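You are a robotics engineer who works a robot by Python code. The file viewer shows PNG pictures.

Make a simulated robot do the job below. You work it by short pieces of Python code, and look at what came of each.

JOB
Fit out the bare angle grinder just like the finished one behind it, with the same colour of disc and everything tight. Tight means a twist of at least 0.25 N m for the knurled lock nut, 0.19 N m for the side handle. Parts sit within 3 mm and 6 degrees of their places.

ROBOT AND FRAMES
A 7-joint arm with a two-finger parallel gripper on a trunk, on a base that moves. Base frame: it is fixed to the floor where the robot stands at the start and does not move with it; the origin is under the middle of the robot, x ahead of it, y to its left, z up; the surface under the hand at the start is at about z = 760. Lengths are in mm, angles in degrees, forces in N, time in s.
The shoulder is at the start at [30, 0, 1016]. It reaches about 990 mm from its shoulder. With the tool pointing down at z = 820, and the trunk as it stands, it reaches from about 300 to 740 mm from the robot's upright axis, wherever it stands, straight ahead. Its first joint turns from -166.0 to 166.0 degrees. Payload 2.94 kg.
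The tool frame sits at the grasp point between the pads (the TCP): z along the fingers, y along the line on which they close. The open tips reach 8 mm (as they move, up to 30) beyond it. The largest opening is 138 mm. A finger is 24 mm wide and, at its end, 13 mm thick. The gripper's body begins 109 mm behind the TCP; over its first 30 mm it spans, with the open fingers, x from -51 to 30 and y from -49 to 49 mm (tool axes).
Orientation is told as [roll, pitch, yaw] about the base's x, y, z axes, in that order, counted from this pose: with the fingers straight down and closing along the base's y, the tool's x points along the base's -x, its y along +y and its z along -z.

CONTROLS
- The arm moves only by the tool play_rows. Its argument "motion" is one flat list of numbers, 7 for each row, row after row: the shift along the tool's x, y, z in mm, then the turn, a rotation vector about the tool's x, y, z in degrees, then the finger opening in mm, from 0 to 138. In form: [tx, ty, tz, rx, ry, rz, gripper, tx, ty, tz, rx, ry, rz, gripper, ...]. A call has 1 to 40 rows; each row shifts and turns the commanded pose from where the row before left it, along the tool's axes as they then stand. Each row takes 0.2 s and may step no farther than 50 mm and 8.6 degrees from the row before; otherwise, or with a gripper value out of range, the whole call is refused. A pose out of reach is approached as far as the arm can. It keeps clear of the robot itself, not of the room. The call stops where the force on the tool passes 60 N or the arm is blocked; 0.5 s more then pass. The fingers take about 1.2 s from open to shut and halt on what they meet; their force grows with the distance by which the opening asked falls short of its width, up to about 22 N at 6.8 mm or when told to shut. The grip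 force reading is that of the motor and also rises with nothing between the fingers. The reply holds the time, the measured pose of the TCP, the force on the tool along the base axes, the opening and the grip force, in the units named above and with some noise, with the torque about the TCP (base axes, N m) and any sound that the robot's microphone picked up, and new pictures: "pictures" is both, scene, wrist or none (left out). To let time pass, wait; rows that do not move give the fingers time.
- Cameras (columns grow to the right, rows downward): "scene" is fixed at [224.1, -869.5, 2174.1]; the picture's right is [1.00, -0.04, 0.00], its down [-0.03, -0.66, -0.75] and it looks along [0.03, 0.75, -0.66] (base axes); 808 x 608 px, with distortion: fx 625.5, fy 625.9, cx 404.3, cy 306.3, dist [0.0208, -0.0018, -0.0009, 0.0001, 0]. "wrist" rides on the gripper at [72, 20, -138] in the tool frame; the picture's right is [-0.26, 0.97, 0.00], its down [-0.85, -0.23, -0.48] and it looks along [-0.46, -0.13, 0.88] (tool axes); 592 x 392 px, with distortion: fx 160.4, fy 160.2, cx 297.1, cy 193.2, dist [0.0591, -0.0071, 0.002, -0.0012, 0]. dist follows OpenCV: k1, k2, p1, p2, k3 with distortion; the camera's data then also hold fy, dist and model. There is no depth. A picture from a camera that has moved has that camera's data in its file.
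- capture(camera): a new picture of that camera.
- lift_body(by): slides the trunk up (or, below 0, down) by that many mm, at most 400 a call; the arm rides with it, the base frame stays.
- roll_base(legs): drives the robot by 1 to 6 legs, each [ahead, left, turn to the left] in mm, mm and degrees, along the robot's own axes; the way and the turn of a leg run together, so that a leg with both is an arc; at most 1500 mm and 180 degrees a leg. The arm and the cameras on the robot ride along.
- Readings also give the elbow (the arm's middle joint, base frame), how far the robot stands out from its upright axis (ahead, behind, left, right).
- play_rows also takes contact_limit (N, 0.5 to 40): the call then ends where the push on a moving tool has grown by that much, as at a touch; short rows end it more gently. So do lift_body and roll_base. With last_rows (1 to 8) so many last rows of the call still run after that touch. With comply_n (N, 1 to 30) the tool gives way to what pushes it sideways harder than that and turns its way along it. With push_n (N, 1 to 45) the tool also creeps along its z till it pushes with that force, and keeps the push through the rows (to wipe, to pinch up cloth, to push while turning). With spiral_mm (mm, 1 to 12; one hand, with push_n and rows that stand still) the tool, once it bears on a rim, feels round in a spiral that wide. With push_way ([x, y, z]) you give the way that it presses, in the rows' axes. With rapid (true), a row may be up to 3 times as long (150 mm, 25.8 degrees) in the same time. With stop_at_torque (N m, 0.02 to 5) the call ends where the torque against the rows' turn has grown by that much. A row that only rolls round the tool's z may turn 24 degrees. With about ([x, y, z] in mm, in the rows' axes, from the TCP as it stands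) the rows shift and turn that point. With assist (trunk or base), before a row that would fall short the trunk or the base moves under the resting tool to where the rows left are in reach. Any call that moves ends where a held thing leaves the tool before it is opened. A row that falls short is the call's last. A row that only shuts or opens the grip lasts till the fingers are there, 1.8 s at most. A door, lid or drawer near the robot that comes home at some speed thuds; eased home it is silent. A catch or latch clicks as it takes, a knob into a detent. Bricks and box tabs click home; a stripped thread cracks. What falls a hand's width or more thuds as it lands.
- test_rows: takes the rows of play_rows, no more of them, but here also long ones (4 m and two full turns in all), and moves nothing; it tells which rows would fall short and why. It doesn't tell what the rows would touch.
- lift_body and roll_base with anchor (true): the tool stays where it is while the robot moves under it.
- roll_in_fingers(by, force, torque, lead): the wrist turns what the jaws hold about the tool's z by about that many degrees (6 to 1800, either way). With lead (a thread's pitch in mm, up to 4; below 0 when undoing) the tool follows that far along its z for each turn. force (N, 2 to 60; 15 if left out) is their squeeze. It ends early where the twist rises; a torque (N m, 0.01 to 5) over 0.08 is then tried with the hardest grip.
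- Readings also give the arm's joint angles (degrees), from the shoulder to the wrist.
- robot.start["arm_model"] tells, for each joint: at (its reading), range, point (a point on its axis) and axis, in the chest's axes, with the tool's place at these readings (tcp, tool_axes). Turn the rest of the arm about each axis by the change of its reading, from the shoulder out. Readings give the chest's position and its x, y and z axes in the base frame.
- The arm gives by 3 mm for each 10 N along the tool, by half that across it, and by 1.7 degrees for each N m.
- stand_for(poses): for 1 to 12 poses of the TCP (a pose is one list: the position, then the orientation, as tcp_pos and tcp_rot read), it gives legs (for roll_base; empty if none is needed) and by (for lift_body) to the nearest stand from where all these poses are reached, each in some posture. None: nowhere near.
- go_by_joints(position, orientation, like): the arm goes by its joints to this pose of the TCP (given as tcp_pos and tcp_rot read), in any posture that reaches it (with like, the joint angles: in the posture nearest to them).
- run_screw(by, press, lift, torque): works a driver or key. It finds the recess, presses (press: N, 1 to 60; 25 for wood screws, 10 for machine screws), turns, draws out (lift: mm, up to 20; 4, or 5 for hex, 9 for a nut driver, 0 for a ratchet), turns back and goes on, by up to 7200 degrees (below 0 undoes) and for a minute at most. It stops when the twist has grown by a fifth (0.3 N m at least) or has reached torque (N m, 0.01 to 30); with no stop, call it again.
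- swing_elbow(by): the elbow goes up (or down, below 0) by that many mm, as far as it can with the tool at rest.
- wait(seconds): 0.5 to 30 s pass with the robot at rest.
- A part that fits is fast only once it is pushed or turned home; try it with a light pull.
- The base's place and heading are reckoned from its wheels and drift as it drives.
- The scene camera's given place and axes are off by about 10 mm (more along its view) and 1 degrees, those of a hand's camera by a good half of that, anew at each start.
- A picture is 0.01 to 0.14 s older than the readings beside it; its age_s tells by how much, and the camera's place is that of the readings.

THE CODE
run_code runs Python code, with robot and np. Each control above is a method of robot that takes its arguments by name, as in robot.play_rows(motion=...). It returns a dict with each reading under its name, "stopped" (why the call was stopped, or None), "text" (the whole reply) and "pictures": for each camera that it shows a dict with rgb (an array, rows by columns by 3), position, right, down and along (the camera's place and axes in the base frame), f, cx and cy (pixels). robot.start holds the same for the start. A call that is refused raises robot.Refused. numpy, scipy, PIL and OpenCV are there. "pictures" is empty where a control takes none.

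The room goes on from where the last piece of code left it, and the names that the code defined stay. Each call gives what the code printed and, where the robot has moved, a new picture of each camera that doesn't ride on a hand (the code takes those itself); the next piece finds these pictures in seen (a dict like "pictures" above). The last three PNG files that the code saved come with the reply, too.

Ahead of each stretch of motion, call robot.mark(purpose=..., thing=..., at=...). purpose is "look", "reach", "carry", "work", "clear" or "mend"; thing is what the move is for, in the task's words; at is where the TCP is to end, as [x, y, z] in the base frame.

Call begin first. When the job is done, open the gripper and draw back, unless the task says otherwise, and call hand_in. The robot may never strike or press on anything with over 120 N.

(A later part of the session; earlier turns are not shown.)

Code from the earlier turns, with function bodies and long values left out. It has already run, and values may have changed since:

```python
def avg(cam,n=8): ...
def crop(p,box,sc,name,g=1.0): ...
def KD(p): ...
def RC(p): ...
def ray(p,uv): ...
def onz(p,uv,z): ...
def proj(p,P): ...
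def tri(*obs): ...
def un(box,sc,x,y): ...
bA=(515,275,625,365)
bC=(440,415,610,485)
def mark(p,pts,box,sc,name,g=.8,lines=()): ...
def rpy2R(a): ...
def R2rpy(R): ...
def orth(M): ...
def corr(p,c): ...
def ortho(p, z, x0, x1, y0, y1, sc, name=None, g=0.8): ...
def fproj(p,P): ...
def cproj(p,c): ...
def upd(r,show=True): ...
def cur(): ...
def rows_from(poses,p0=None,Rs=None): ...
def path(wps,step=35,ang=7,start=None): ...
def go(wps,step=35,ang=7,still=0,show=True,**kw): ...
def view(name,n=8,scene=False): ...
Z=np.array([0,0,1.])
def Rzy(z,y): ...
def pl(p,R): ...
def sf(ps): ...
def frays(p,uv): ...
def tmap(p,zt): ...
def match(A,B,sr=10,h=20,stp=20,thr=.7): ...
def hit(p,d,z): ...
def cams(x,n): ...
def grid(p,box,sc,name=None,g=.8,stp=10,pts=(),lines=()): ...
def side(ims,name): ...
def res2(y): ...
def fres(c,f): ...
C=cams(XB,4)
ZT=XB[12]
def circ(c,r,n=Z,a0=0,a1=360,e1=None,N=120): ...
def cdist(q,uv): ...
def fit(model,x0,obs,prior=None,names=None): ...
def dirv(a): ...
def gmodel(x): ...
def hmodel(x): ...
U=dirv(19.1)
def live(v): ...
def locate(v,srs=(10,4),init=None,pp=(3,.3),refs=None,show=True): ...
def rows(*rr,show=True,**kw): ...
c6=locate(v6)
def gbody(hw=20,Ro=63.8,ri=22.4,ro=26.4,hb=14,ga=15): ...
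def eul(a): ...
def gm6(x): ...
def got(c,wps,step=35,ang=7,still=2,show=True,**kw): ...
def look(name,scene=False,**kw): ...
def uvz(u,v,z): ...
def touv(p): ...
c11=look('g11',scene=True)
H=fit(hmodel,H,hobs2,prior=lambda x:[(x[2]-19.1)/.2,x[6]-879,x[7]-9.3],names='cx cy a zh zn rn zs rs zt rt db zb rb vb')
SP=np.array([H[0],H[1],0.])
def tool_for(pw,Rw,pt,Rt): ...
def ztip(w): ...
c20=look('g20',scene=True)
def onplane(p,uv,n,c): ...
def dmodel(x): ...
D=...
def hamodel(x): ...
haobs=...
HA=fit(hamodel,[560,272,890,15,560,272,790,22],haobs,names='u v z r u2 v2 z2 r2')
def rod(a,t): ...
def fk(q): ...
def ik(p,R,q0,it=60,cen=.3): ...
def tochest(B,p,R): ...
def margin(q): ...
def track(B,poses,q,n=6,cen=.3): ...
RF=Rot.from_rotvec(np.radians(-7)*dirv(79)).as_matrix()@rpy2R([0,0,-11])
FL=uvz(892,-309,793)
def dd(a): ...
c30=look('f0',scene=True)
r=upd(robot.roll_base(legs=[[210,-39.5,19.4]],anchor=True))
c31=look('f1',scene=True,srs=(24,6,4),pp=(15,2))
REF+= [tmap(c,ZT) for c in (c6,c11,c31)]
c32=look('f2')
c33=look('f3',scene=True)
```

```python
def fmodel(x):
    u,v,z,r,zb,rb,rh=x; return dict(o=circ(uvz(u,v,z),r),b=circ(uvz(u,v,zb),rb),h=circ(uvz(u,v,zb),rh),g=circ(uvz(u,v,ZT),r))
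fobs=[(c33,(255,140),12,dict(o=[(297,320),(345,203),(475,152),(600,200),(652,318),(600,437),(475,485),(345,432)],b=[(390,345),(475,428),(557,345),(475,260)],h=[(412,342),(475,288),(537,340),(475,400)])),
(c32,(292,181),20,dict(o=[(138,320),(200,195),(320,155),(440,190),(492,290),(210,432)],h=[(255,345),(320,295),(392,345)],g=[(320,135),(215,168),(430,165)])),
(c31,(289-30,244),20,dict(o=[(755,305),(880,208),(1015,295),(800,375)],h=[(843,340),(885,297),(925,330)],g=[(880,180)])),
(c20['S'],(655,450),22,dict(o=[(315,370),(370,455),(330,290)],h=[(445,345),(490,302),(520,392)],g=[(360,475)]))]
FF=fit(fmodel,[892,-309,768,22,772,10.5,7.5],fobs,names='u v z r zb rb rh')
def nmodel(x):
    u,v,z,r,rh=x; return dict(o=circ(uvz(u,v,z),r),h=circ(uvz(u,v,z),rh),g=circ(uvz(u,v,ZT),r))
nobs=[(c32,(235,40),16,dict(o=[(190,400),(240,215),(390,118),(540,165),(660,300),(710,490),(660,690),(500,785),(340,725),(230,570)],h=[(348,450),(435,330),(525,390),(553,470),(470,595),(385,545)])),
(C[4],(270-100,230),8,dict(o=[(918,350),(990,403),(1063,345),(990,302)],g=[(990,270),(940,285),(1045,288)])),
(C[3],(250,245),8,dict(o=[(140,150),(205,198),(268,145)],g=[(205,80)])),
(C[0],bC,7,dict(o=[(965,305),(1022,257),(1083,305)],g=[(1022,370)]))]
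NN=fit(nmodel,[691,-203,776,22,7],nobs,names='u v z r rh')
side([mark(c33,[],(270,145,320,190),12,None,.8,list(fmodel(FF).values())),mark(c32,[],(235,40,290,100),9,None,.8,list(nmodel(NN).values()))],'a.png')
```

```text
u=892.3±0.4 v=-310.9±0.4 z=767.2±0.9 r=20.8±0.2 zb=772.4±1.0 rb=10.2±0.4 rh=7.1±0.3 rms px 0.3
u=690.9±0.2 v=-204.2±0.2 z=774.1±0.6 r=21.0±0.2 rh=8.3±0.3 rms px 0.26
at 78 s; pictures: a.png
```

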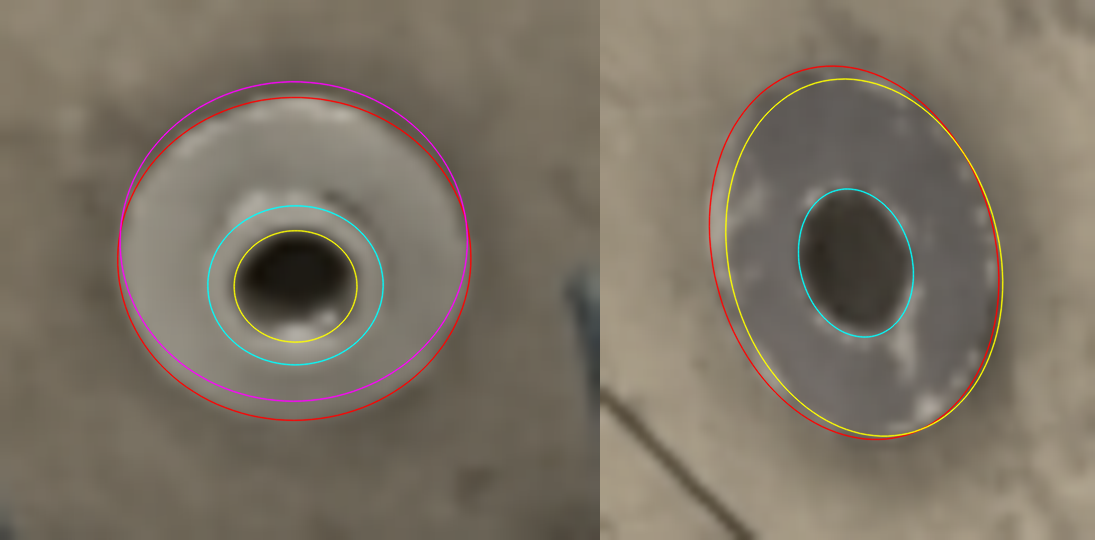

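```python
RF=rpy2R([0,-4,-11]); FL=uvz(FF[0],FF[1],ZT+1.0)-ztip(42)*RF[:,2]
robot.mark(purpose='reach',thing='inner flange',at=list(FL))
got(c33,[(FL,RF,52)],step=8,still=0,contact_limit=3)
upd(robot.wait(seconds=.5))
c34=look('f4'); print(FL)
mark(c34,[],(230,130,370,250),8,'a.png',.8,list(fmodel(FF).values()));
```

```text
t 80.5 pos [947.9, 2.0, 788.9] rot [-0.2, -4.1, -11.2] F [-0.6, 0.6, 1.0] M [0.01, -0.05, -0.04] w 51.8 gf 0.1 stop None {"joints allow a turn about the tool's z of": [170.0, -190.0]}
t 81.0 pos [947.9, 2.2, 788.9] rot [-0.2, -4.1, -11.2] F [-0.4, -0.1, -0.4] M [-0.02, 0.02, 0.01] w 51.8 gf 0.0 stop None {'mean force': [-0.04, 0.32, 0.04]}
f4 n 310 rms 0.41 tool [942.72  -1.53 791.83] [ -0.41  -4.43 -11.33] minus reading [-5.18 -3.73  2.93] [-0.27 -0.28 -0.15]
[942.95  -1.41 791.82]
at 81 s; pictures: scene, a.png
```

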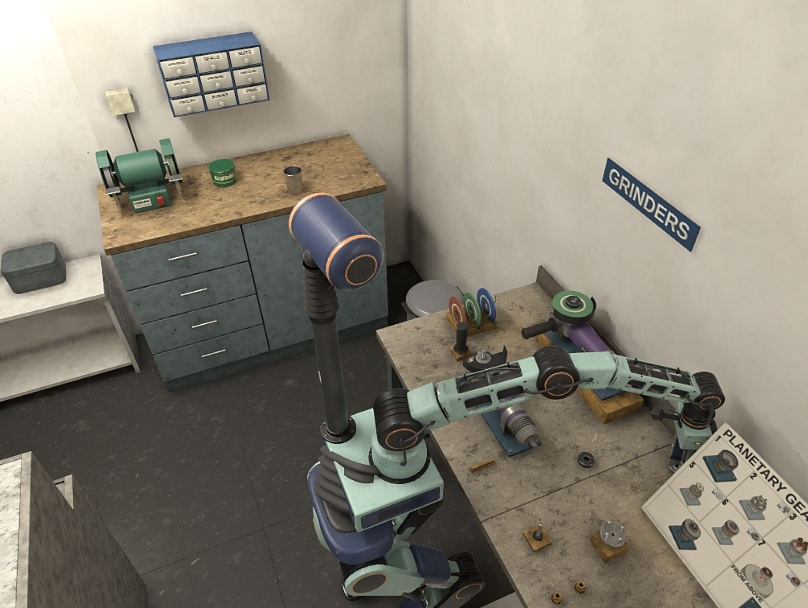

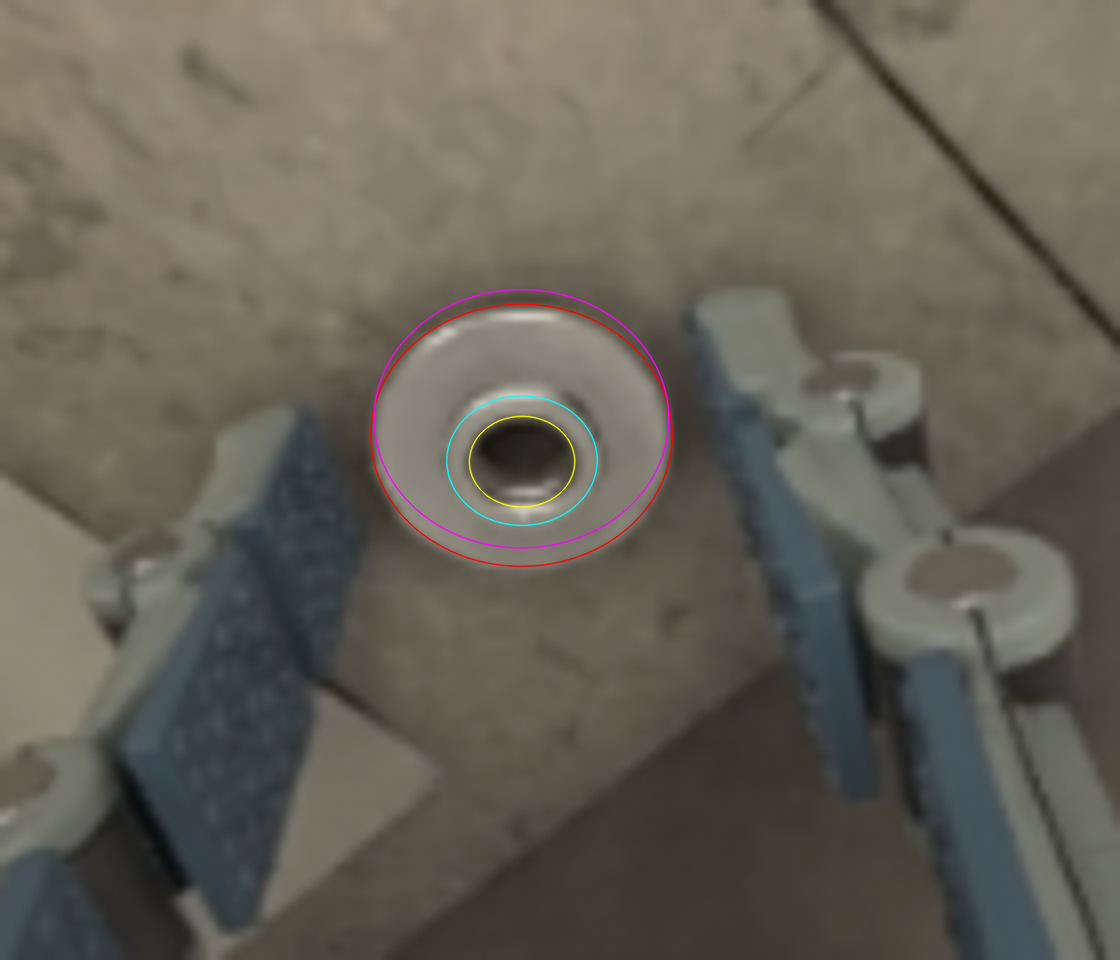

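```python
rows([0,0,.7,0,0,0,47],[0,0,0,0,0,0,0],[0,0,0,0,0,0,0],[0,0,0,0,0,0,0])
c35=look('f5')
robot.mark(purpose='carry',thing='inner flange',at=list(SP+908*Z))
rows([0,0,-3,0,0,0,0],[0,0,-6,0,0,0,0],[0,0,-8,0,0,0,0],[0,0,-5,0,0,0,0],[0,0,0,0,0,0,0],[0,0,0,0,0,0,0])
c36=look('f6')
side([mark(c35,[],(255,145,335,225),8,None,.8,list(fmodel(FF).values())),mark(c36,[],(255,145,335,225),8,None,.8)],'a.png')
```

```text
t 82.5 pos [947.4, 3.8, 790.8] rot [-0.1, -4.2, -11.2] F [0.9, 0.4, 3.5] M [-0.07, 0.0, 0.0] w 40.4 gf 21.4 stop None {'mean force': [0.65, 0.37, 2.54], "joints allow a turn about the tool's z of": [170.0, -190.0]}
f5 n 311 rms 0.41 tool [942.8   -0.76 791.84] [ -0.25  -4.45 -11.32] minus reading [-4.6  -4.56  1.04] [-0.19 -0.22 -0.13]
t 83.7 pos [945.7, 2.7, 811.7] rot [0.0, -4.2, -11.2] F [0.5, -0.3, -0.3] M [0.01, 0.02, -0.01] w 40.4 gf 22.1 stop None {'mean force': [0.05, 0.0, -0.8], "joints allow a turn about the tool's z of": [170.0, -190.0]}
f6 n 479 rms 0.5 tool [941.    -1.17 812.7 ] [  0.01  -4.32 -11.31] minus reading [-4.7  -3.87  1.  ] [-0.02 -0.12 -0.11]
at 84 s; pictures: scene, a.png
```

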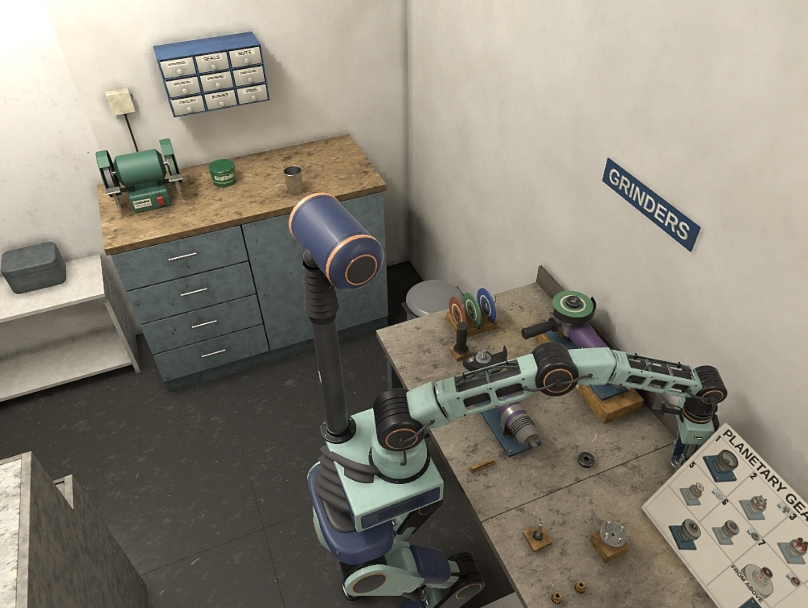

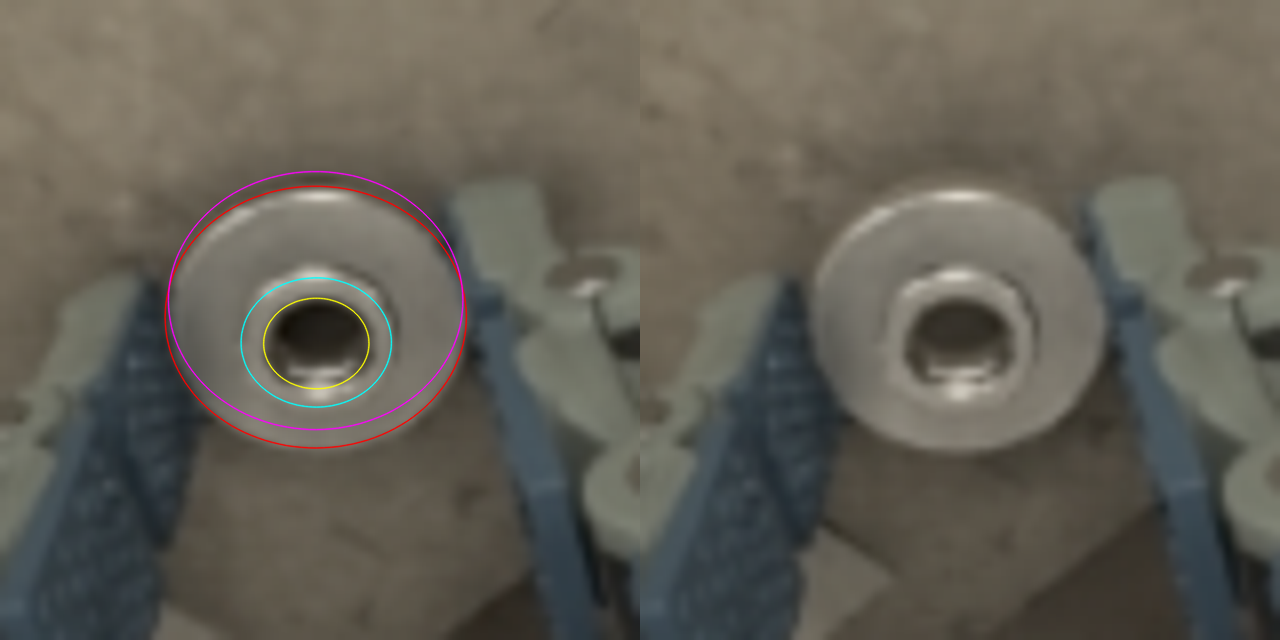

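```python
pft=c35['tR'].T@(uvz(FF[0],FF[1],ZT)-c35['tp']); Rft=c35['tR'].T; print(pft)
RW=eul([0,0,55])
p1,R1=tool_for(SP+911*Z,RW,pft,Rft); print(p1,R2rpy(R1))
Rm=lambda a:eul([0,0,a])@Rft.T
got(c36,[(uvz(800,-262,838),Rm(0),0),(uvz(690,-120,875),Rm(18),0),(uvz(622,40,946),Rm(42),0),(p1+3*Z,R1,0)],step=22,still=4)
c37=look('f7',scene=True)
print('flange bottom',touv(c37['tp']+c37['tR']@pft-SP))
def flange_at(c):
    p=c['tp']+c['tR']@pft; n=c['tR']@Rft@Z; return [circ(p+4.8*n,20.8,n),circ(p+10*n,7.1,n)]
mark(c37,[],(235,105,355,235),8,'a.png',.8,[hmodel(H)[k] for k in('nt','top')]+flange_at(c37)); crop(c37,(0,0,592,392),2,'b.png',.8)
```

```text
[ 0.03 -0.47 29.54]
[486.52 306.39 940.45] [-0.25 -4.45 43.68]
t 90.2 pos [492.4, 307.2, 945.6] rot [0.0, -4.1, 44.1] F [1.5, 0.9, -0.6] M [0.01, -0.03, 0.01] w 40.4 gf 21.5 stop None {'mean force': [-0.13, 0.0, -0.6], "joints allow a turn about the tool's z of": [160.0, -180.0]}
f7 n 2290 rms 0.33 tool [491.64 305.76 945.45] [ 0.12 -4.07 43.83] minus reading [-0.76 -1.44 -0.15] [ 0.06  0.1  -0.27]
flange bottom [  4.37  -2.18 915.98]
at 90 s; pictures: scene, a.png, b.png
```

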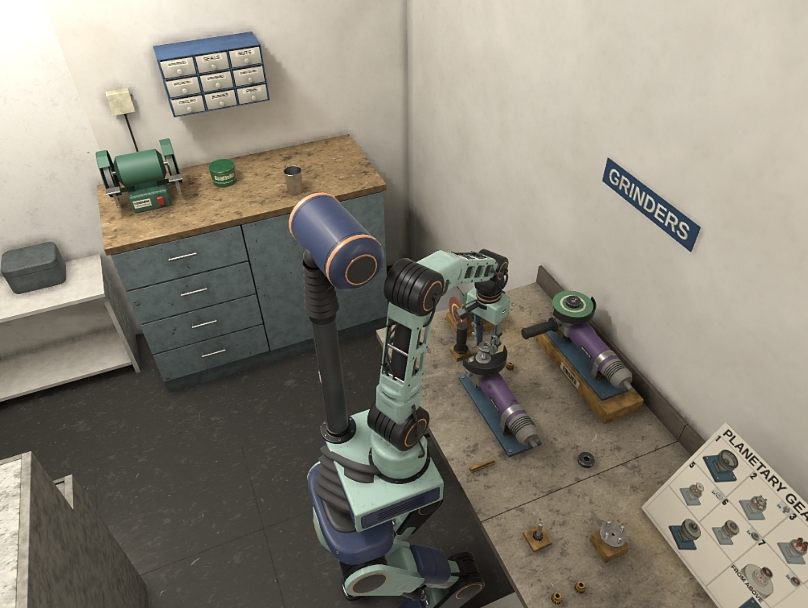

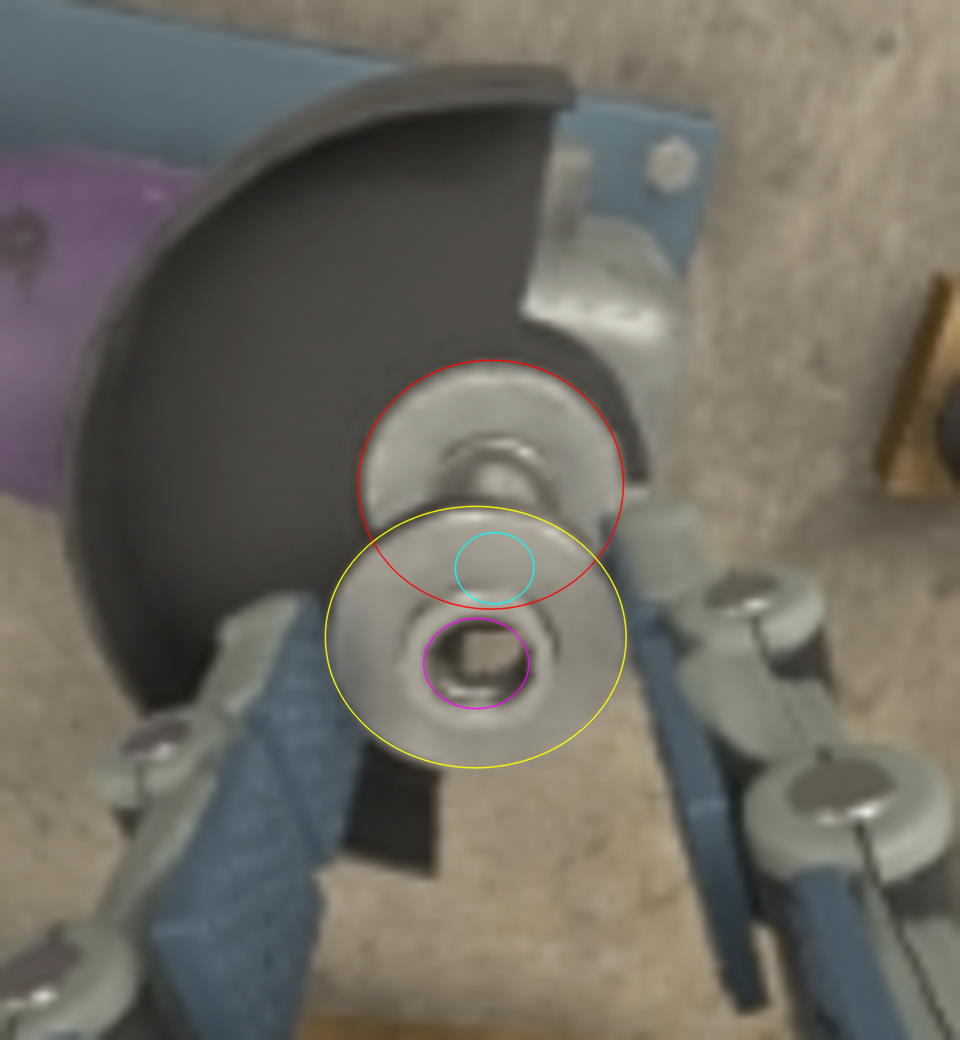

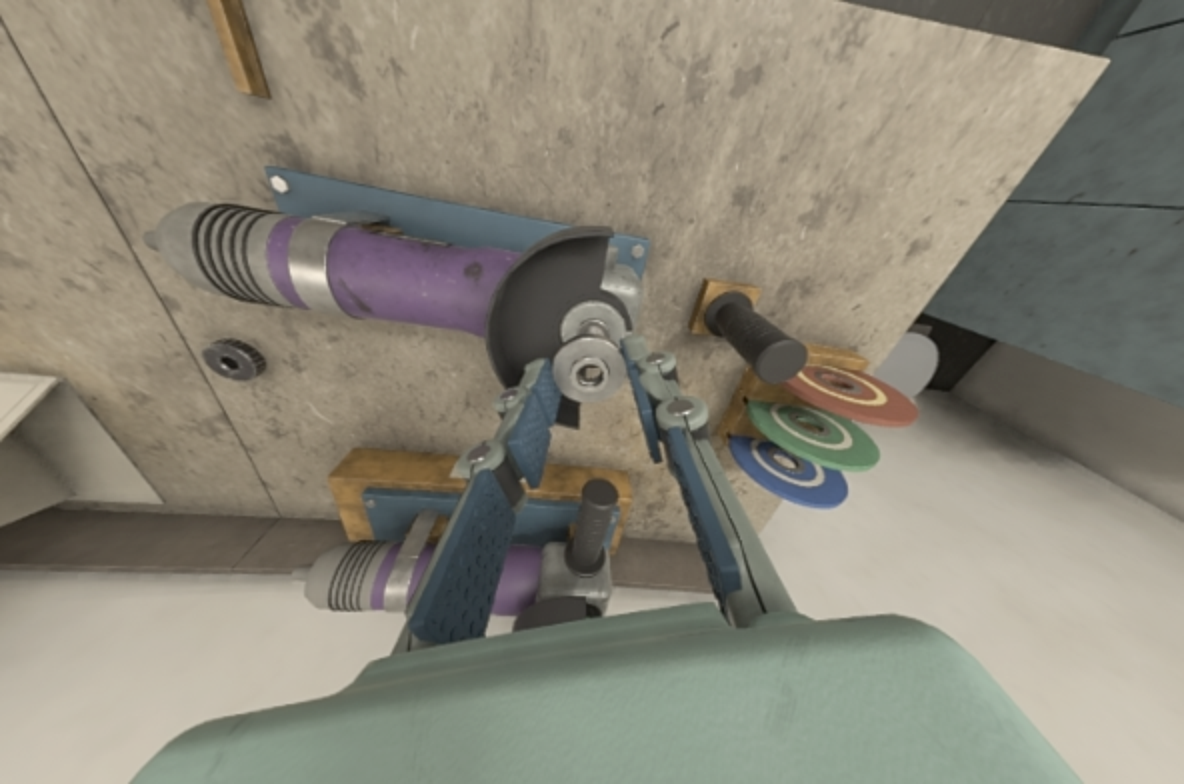

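```python
p1,R1=tool_for(SP+908*Z,RW,pft,Rft)
got(c37,[(p1,R1,0)],step=4,still=3)
c38=look('f8'); e=touv(c38['tp']+c38['tR']@pft-SP); print('flange bottom',e)
p2,_=tool_for(SP+905.5*Z,RW,pft,Rft); p3,_=tool_for(SP+876.5*Z,RW,pft,Rft)
got(c38,[(p2,R1,0),(p3,R1,0)],step=1.6,still=0,contact_limit=4)
upd(robot.wait(seconds=.5))
c39=look('f9'); print('flange bottom',touv(c39['tp']+c39['tR']@pft-SP))
mark(c39,[],(235,105,355,235),8,'a.png',.8,[hmodel(H)[k] for k in('nt','top')]+flange_at(c39));
```

```text
t 91.7 pos [486.3, 309.2, 937.7] rot [-0.2, -4.3, 44.0] F [-0.5, 0.4, -0.2] M [-0.02, 0.0, -0.01] w 40.4 gf 21.8 stop None {'mean force': [0.04, 0.27, -0.31], "joints allow a turn about the tool's z of": [160.0, -180.0]}
f8 n 2211 rms 0.32 tool [486.61 307.58 936.89] [-0.24 -4.43 43.83] minus reading [ 0.31 -1.62 -0.81] [ 0.06 -0.12 -0.17]
flange bottom [  0.46   1.09 907.43]
t 94.5 pos [487.6, 308.6, 925.4] rot [-0.3, -4.6, 43.5] F [0.3, 0.3, -1.2] M [0.04, 0.04, -0.01] w 40.4 gf 20.9 stop stopped in row 11: the force on the tool changed by as much as was asked; the commanded pose now lies on the row's line, as far along as the tool got {"joints allow a turn about the tool's z of": [160.0, -180.0], 'stopped in row 11': "the force on the tool changed by as much as was asked; the commanded pose now lies on the row's line, as far along as the tool got"}
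t 95.0 pos [487.6, 309.1, 924.8] rot [-0.2, -4.7, 43.5] F [2.1, 0.3, -1.7] M [-0.02, -0.01, 0.01] w 40.4 gf 21.5 stop None {'mean force': [1.08, -0.22, -0.64]}
f9 n 2089 rms 0.33 tool [486.83 306.83 925.09] [-0.34 -4.64 43.28] minus reading [-0.77 -2.27  0.29] [-0.14 -0.05 -0.24]
flange bottom [  0.55   0.3  895.65]
at 95 s; pictures: scene, a.png
```

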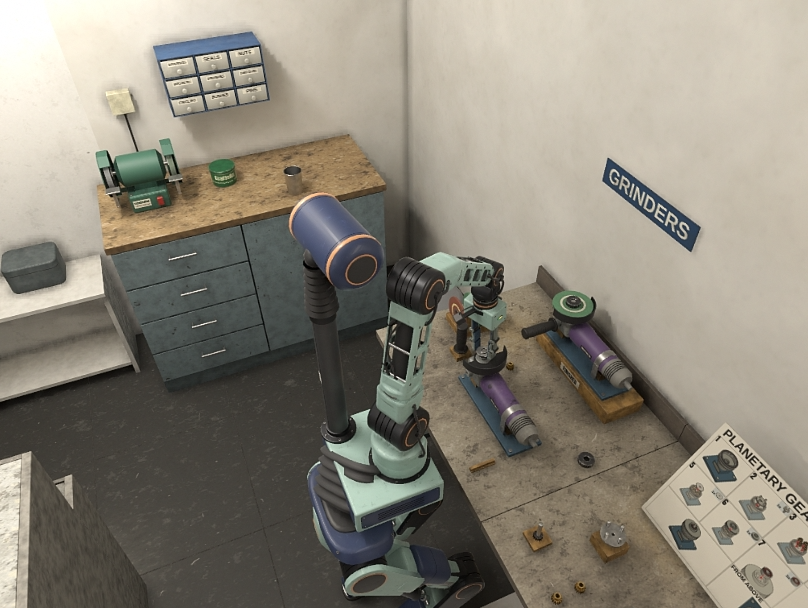

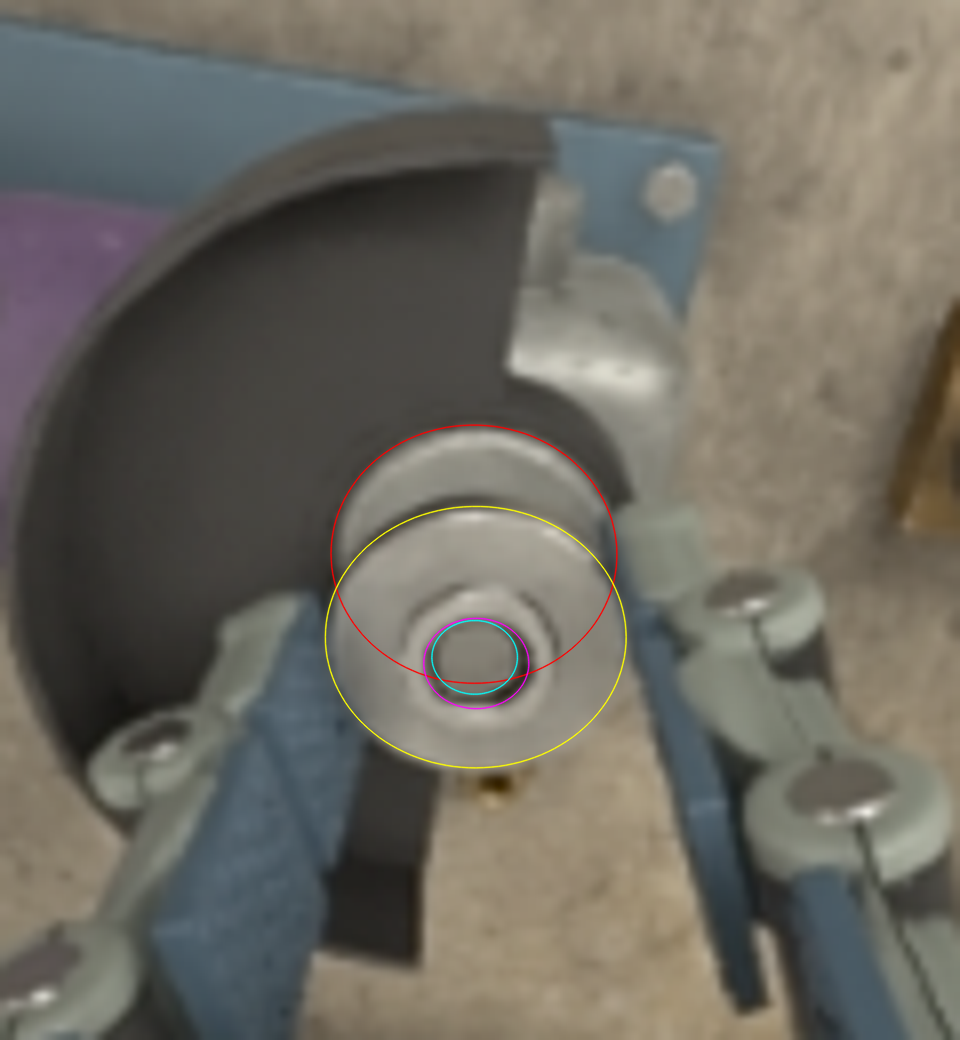

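```python
got(c39,[(p3+[.3,.2,0],R1,0)],step=1.6,still=0,contact_limit=7)
upd(robot.wait(seconds=.5))
c40=look('f10'); print('flange bottom',touv(c40['tp']+c40['tR']@pft-SP))
mark(c40,[],(235,105,355,235),8,'a.png',.8,[hmodel(H)[k] for k in('nt','top')]+flange_at(c40));
```

```text
t 98.2 pos [488.0, 309.0, 909.6] rot [0.0, -4.4, 44.1] F [0.2, 0.1, 0.6] M [0.04, -0.01, -0.02] w 40.4 gf 21.8 stop stopped in row 13: the force on the tool changed by as much as was asked; the commanded pose now lies on the row's line, as far along as the tool got {"joints allow a turn about the tool's z of": [160.0, -180.0], 'stopped in row 13': "the force on the tool changed by as much as was asked; the commanded pose now lies on the row's line, as far along as the tool got"}
t 98.7 pos [488.0, 309.0, 909.6] rot [0.0, -4.4, 44.1] F [0.0, 0.4, 0.1] M [0.03, -0.03, -0.03] w 40.4 gf 21.7 stop None {'mean force': [0.78, 0.15, 0.51]}
f10 n 1934 rms 0.33 tool [486.95 306.66 909.93] [-0.04 -4.48 43.78] minus reading [-1.05 -2.34  0.33] [ 0.03 -0.09 -0.32]
flange bottom [  0.46   0.22 880.48]
at 99 s; pictures: scene, a.png
```

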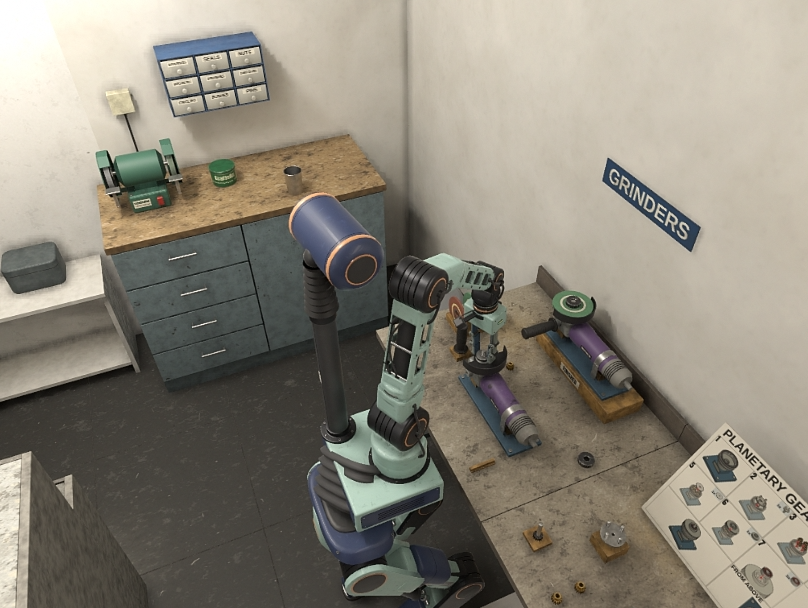

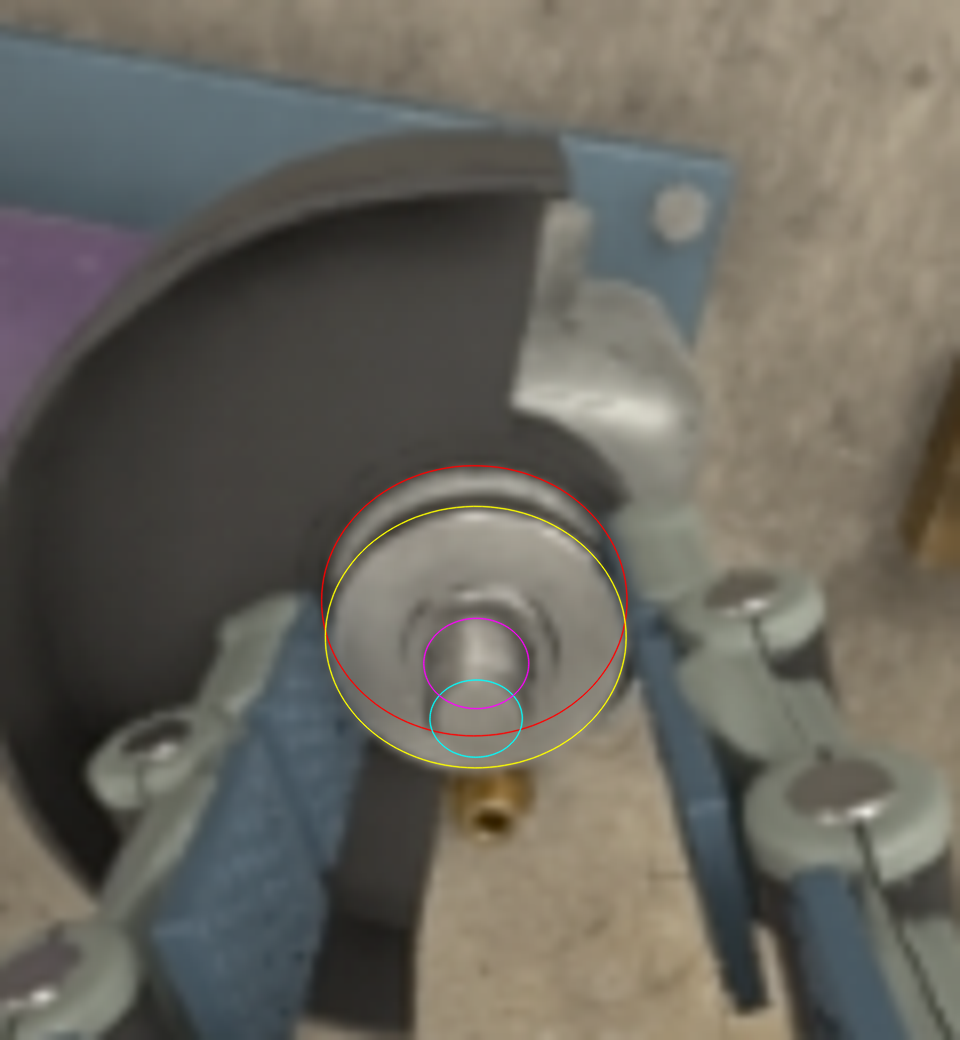

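```python
robot.mark(purpose='work',thing='inner flange',at=list(cur()[0]))
dn=c40['tR'].T@-Z; depth=0
for i in range(5):
    r=rows([*(dn*.8),0,0,0,0],[*(dn*.8),0,0,0,0]); depth+=1.6
    if 'heard' in r or r['force'][2]>9.5: break
upd(robot.wait(seconds=.5))
c41=look('f11'); print(depth,'flange bottom',touv(c41['tp']+c41['tR']@pft-SP))
crop(c37,(355,165,465,260),10,'a.png',.8); crop(c41,(370,170,530,300),7,'b.png',.8); crop(c33['S'],(440,280,505,340),16,'c.png',.8)
```

```text
t 99.3 pos [487.9, 309.0, 909.6] rot [-0.1, -4.5, 44.1] F [0.0, -0.4, 5.7] M [-0.02, -0.04, -0.01] w 40.4 gf 21.8 stop None {"joints allow a turn about the tool's z of": [160.0, -180.0]}
t 99.8 pos [487.9, 309.0, 909.6] rot [-0.1, -4.5, 44.1] F [2.4, -0.7, 7.1] M [-0.08, -0.07, 0.0] w 40.4 gf 21.5 stop None {"joints allow a turn about the tool's z of": [160.0, -180.0]}
t 100.5 pos [487.8, 308.9, 909.5] rot [-0.1, -4.9, 44.0] F [1.0, -0.8, 11.9] M [-0.02, -0.07, 0.05] w 40.4 gf 21.4 stop None {"joints allow a turn about the tool's z of": [160.0, -180.0]}
t 101.0 pos [487.8, 308.9, 909.5] rot [-0.2, -4.8, 44.0] F [1.9, 0.6, 11.5] M [0.0, -0.07, -0.01] w 40.4 gf 21.6 stop None {'mean force': [1.46, 0.18, 11.23]}
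f11 n 1909 rms 0.33 tool [486.79 306.58 909.85] [-0.11 -4.88 43.79] minus reading [-1.01 -2.32  0.35] [ 0.12  0.01 -0.2 ]
4.800000000000001 flange bottom [  0.49   0.25 880.42]
at 101 s; pictures: scene, a.png, b.png, c.png
```

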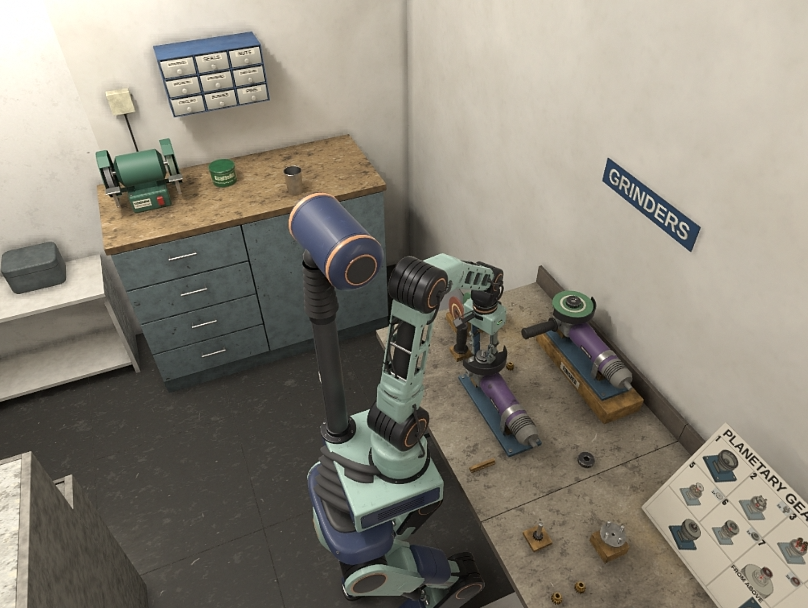

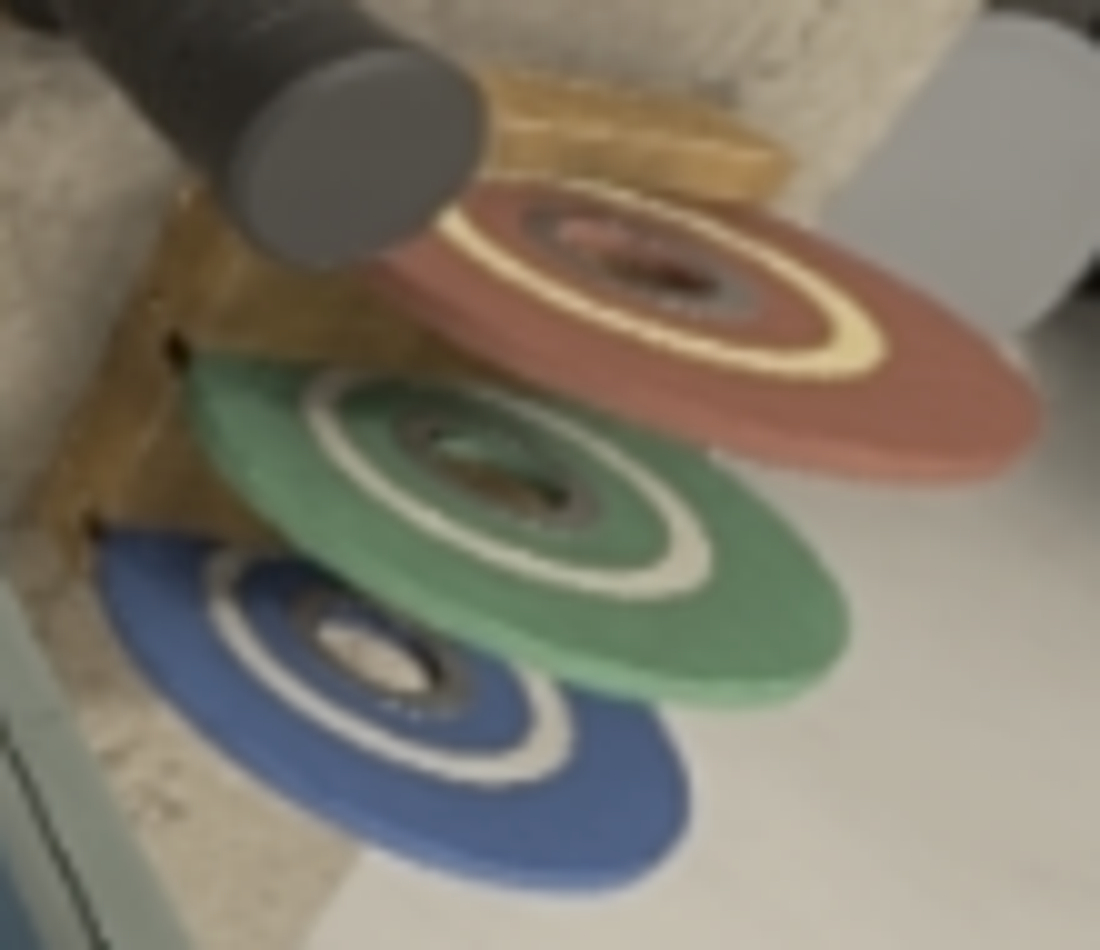

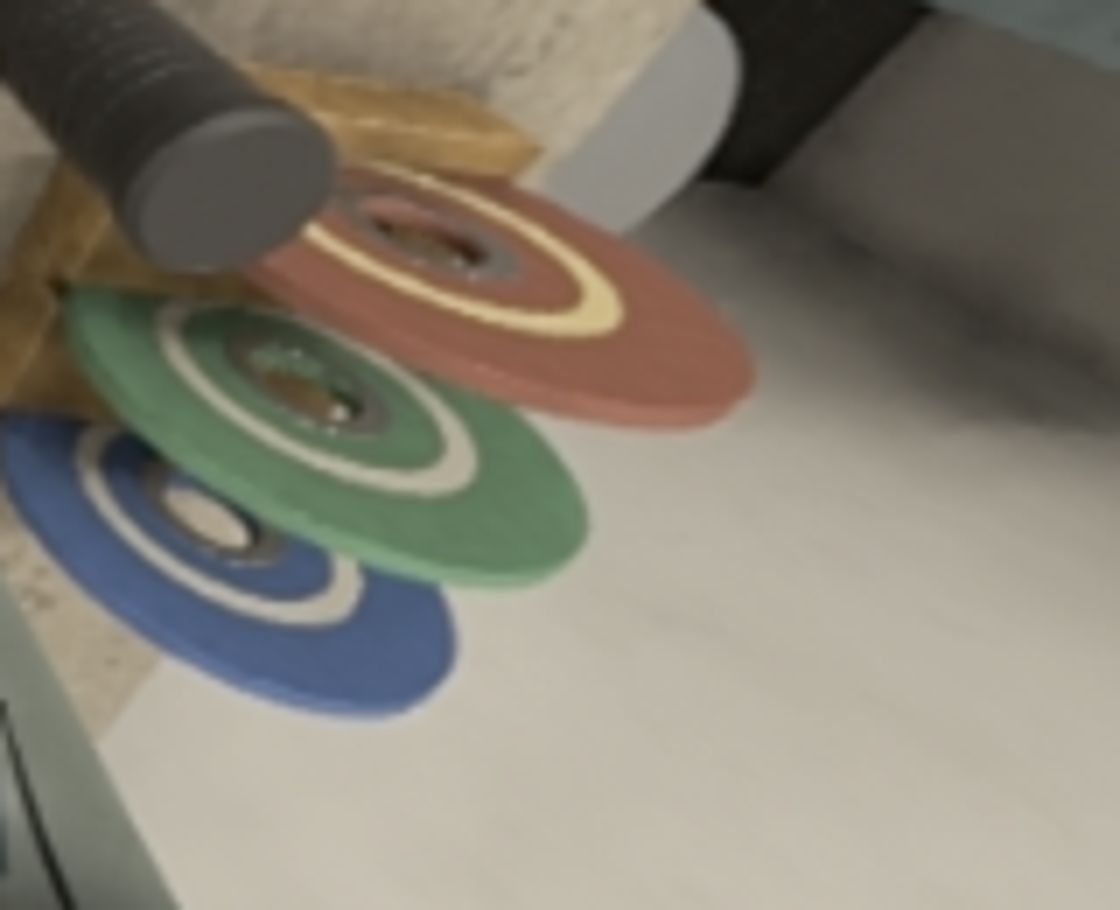

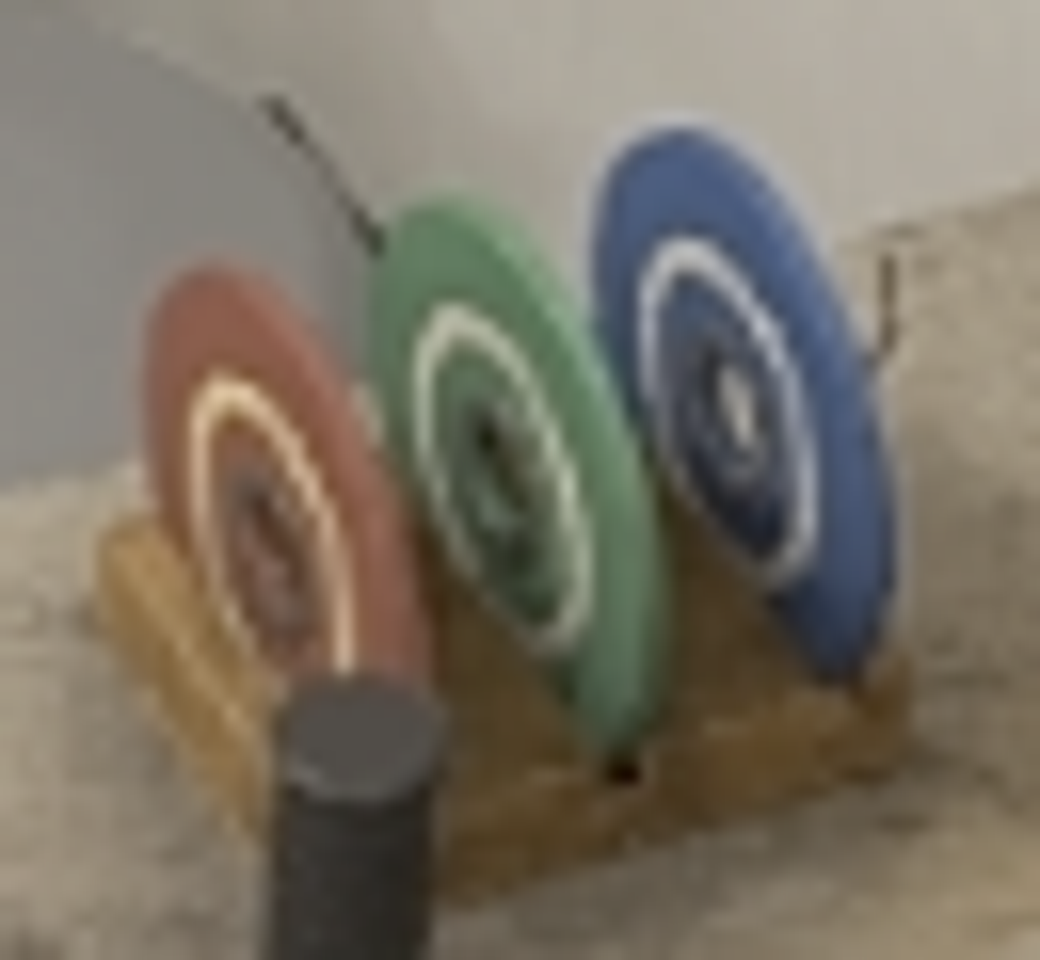

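```python
dobs=[(c6,(410,115),6.5,dict(ring=[(545,418),(600,463),(700,492),(820,503),(950,492),(1047,452),(1000,410),(900,380)],f=[(1100,385),(1170,410)],b=[(700,555),(900,572),(1100,555)])),
(C[2],(400,125),6,dict(ring=[(600,435),(750,461),(900,440),(995,385)],b=[(800,532),(1000,510),(1130,462)])),
(c37,(355,165),10,dict(ring=[(298,405),(350,485),(480,565),(630,600),(715,550),(660,470),(560,410)],f=[(852,620),(800,525),(740,470)],b=[(740,712),(550,675),(380,598),(240,492)])),
(c41,(370,170),7,dict(ring=[(153,335),(200,405),(310,472),(425,497),(480,460),(430,390)],f=[(592,520),(545,440)],b=[(500,591),(350,556),(200,482),(100,398)])),
(c33['S'],(440,280),16,dict(ring=[(452,303),(412,400),(445,540),(552,655),(595,560),(555,420)],f=[(368,300),(385,440)],b=[(520,235),(600,365),(672,600)]))]
D=fit(dmodel,D,dobs,prior=lambda x:[(x[3]-19.1)/1,(x[7]-6)/2],names='u v z yaw lean R rr t')
haobs+=[(c37,(355,165),10,dict(t=[(228,195),(320,272),(430,228),(488,120),(400,48),(290,88)])),(c41,(370,170),7,dict(t=[(124,215),(200,273),(290,240),(338,170),(260,105),(170,138)]))]
HA=fit(hamodel,HA,haobs,names='u v z r u2 v2 z2 r2')
DR=fit(lambda x:dmodel(np.r_[x,D[3:]]),[607,366,823],[(c37,(355,165),10,dict(ring=[(888,345),(810,380),(650,345),(500,270),(800,270),(650,200)])),(C[2],(400,125),6,dict(ring=[(530,240),(750,305),(1045,212),(850,148)]))],names='u v z')
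DB=fit(lambda x:dmodel(np.r_[x,D[3:]]),[697,366,823],[(c37,(355,165),10,dict(ring=[(205,590),(280,700),(490,787),(575,730)])),(c6,(410,115),6.5,dict(ring=[(498,565),(620,640),(820,672),(955,620)]))],names='u v z')
# finished grinder: disc, guard rim and handle
def finm(x):
    u,v,zd,zw,zh,a=x
    return dict(d=circ(uvz(u,v,zd),D[5]),ring=circ(uvz(u,v,zd),D[6]),wo=circ(uvz(u,v,zw),64.2,Z,a+180,a+360),wb=circ(uvz(u,v,zw-24.5),64.2,Z,a+180,a+360),tR=np.array([uvz(u,v,zw)+62.5*dirv(a)]),e=circ(uvz(u-146,v,zh),16.8,U))
fo=[(C[0],bA,10,dict(d=[(370,285),(430,185),(540,153),(680,182)],ring=[(448,270),(560,200),(710,300),(600,378)],wo=[(812,290)],wb=[(600,490),(450,455),(740,440)],tR=[(772,220)],e=[(63,575),(85,535),(125,600),(105,638)])),
(c37,(0,0),2,dict(e=[(580,498),(599,479),(619,495),(600,513)])),(c6,(0,0),2,dict(e=[(809,503),(832,492),(860,512),(836,524)]))]
FI=fit(finm,[860,172,935,940,875,19],fo,names='u v zd zw zh a')
side([mark(c37,[],(355,165,465,260),6,None,.7,list(dmodel(D).values())+list(hamodel(HA).values())),mark(C[0],[],bA,6,None,.7,list(finm(FI).values()))],'a.png')
```

```text
u=651.9±0.9 v=367.0±1.3 z=821.2±1.2 yaw=20.9±0.4 lean=0.1±0.6 R=56.6±0.6 rr=36.3±0.3 t=5.5±0.6 rms px 0.42
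u=561.9±0.6 v=260.8±0.8 z=882.0±0.8 r=16.8±0.2 u2=562.5±1.2 v2=261.3±1.5 z2=786.7±2.1 r2=21.4±0.3 rms px 0.27
u=602.0±1.0 v=366.5±1.7 z=821.4±1.4 rms px 0.33
u=702.2±2.2 v=367.4±2.6 z=821.5±2.0 rms px 0.24
u=856.0±1.2 v=160.2±0.8 zd=947.4±1.5 zw=954.4±1.8 zh=884.1±1.2 a=14.2±1.8 rms px 0.54
at 101 s; pictures: a.png
```

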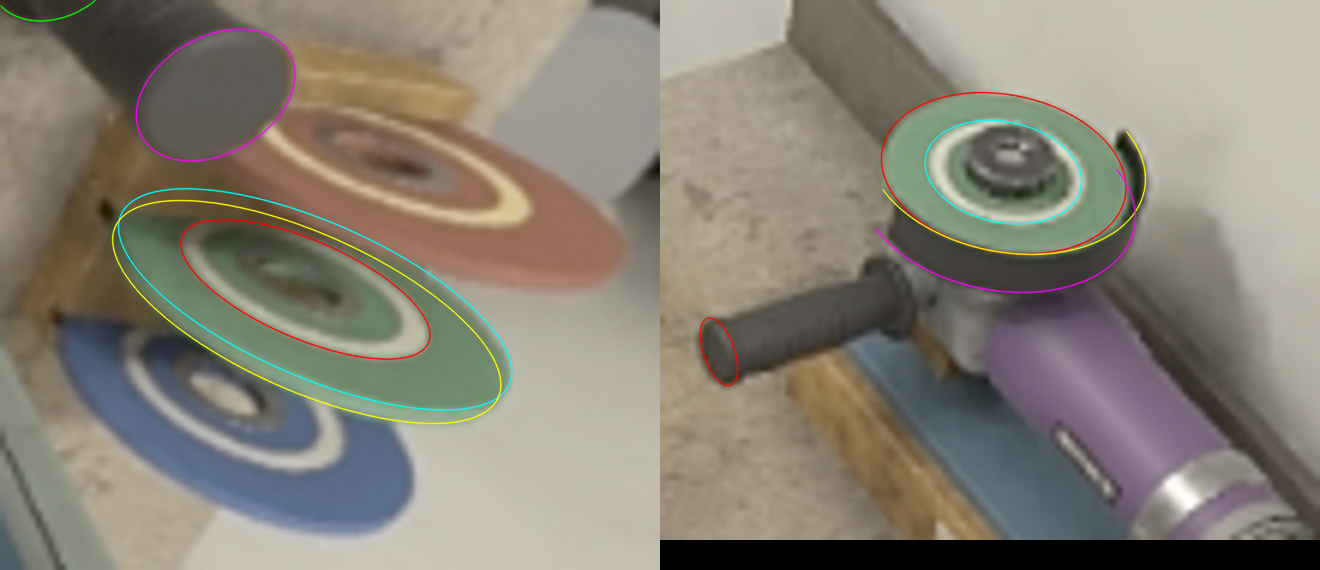

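```python
robot.mark(purpose='clear',thing='inner flange',at=list(c41['tp']+40*Z))
rows([*(dn*-2.4),0,0,0,0],[*(dn*-2.2),0,0,0,0],[0,0,0,0,0,0,52])
RP=Rzy(-Z,-dirv(19.8)); DP=uvz(D[0],D[1],D[2]+61.5)
robot.mark(purpose='reach',thing='green disc',at=list(DP))
got(c41,[(c41['tp']+42*Z,c41['tR'],52),(uvz(605,250,962),rpy2R([0,-2,78]),24),(DP+48*Z,RP,24)],step=28,ang=7,still=3)
c42=look('d0',scene=True)
crop(c42,(0,0,592,392),2,'a.png',.8); mark(c42,[],(220,80,370,240),6,'b.png',.8,list(dmodel(D).values()));
```

```text
t 101.9 pos [487.7, 308.2, 910.0] rot [-0.5, -4.3, 44.2] F [-0.3, 0.3, 0.0] M [0.01, 0.0, -0.01] w 52.0 gf 0.0 stop None {"joints allow a turn about the tool's z of": [160.0, -180.0]}
t 105.2 pos [494.9, 561.1, 928.1] rot [0.5, 0.4, 109.9] F [-0.9, 0.0, 0.2] M [0.01, -0.01, 0.03] w 23.7 gf 0.0 stop None {'mean force': [0.07, 0.19, 0.01], "joints allow a turn about the tool's z of": [230.0, -150.0]}
d0 n 950 rms 0.28 tool [494.42 559.01 928.36] [  0.41   0.4  109.67] minus reading [-0.48 -2.09  0.26] [ 0.03 -0.08 -0.23]
at 105 s; pictures: scene, a.png, b.png
```

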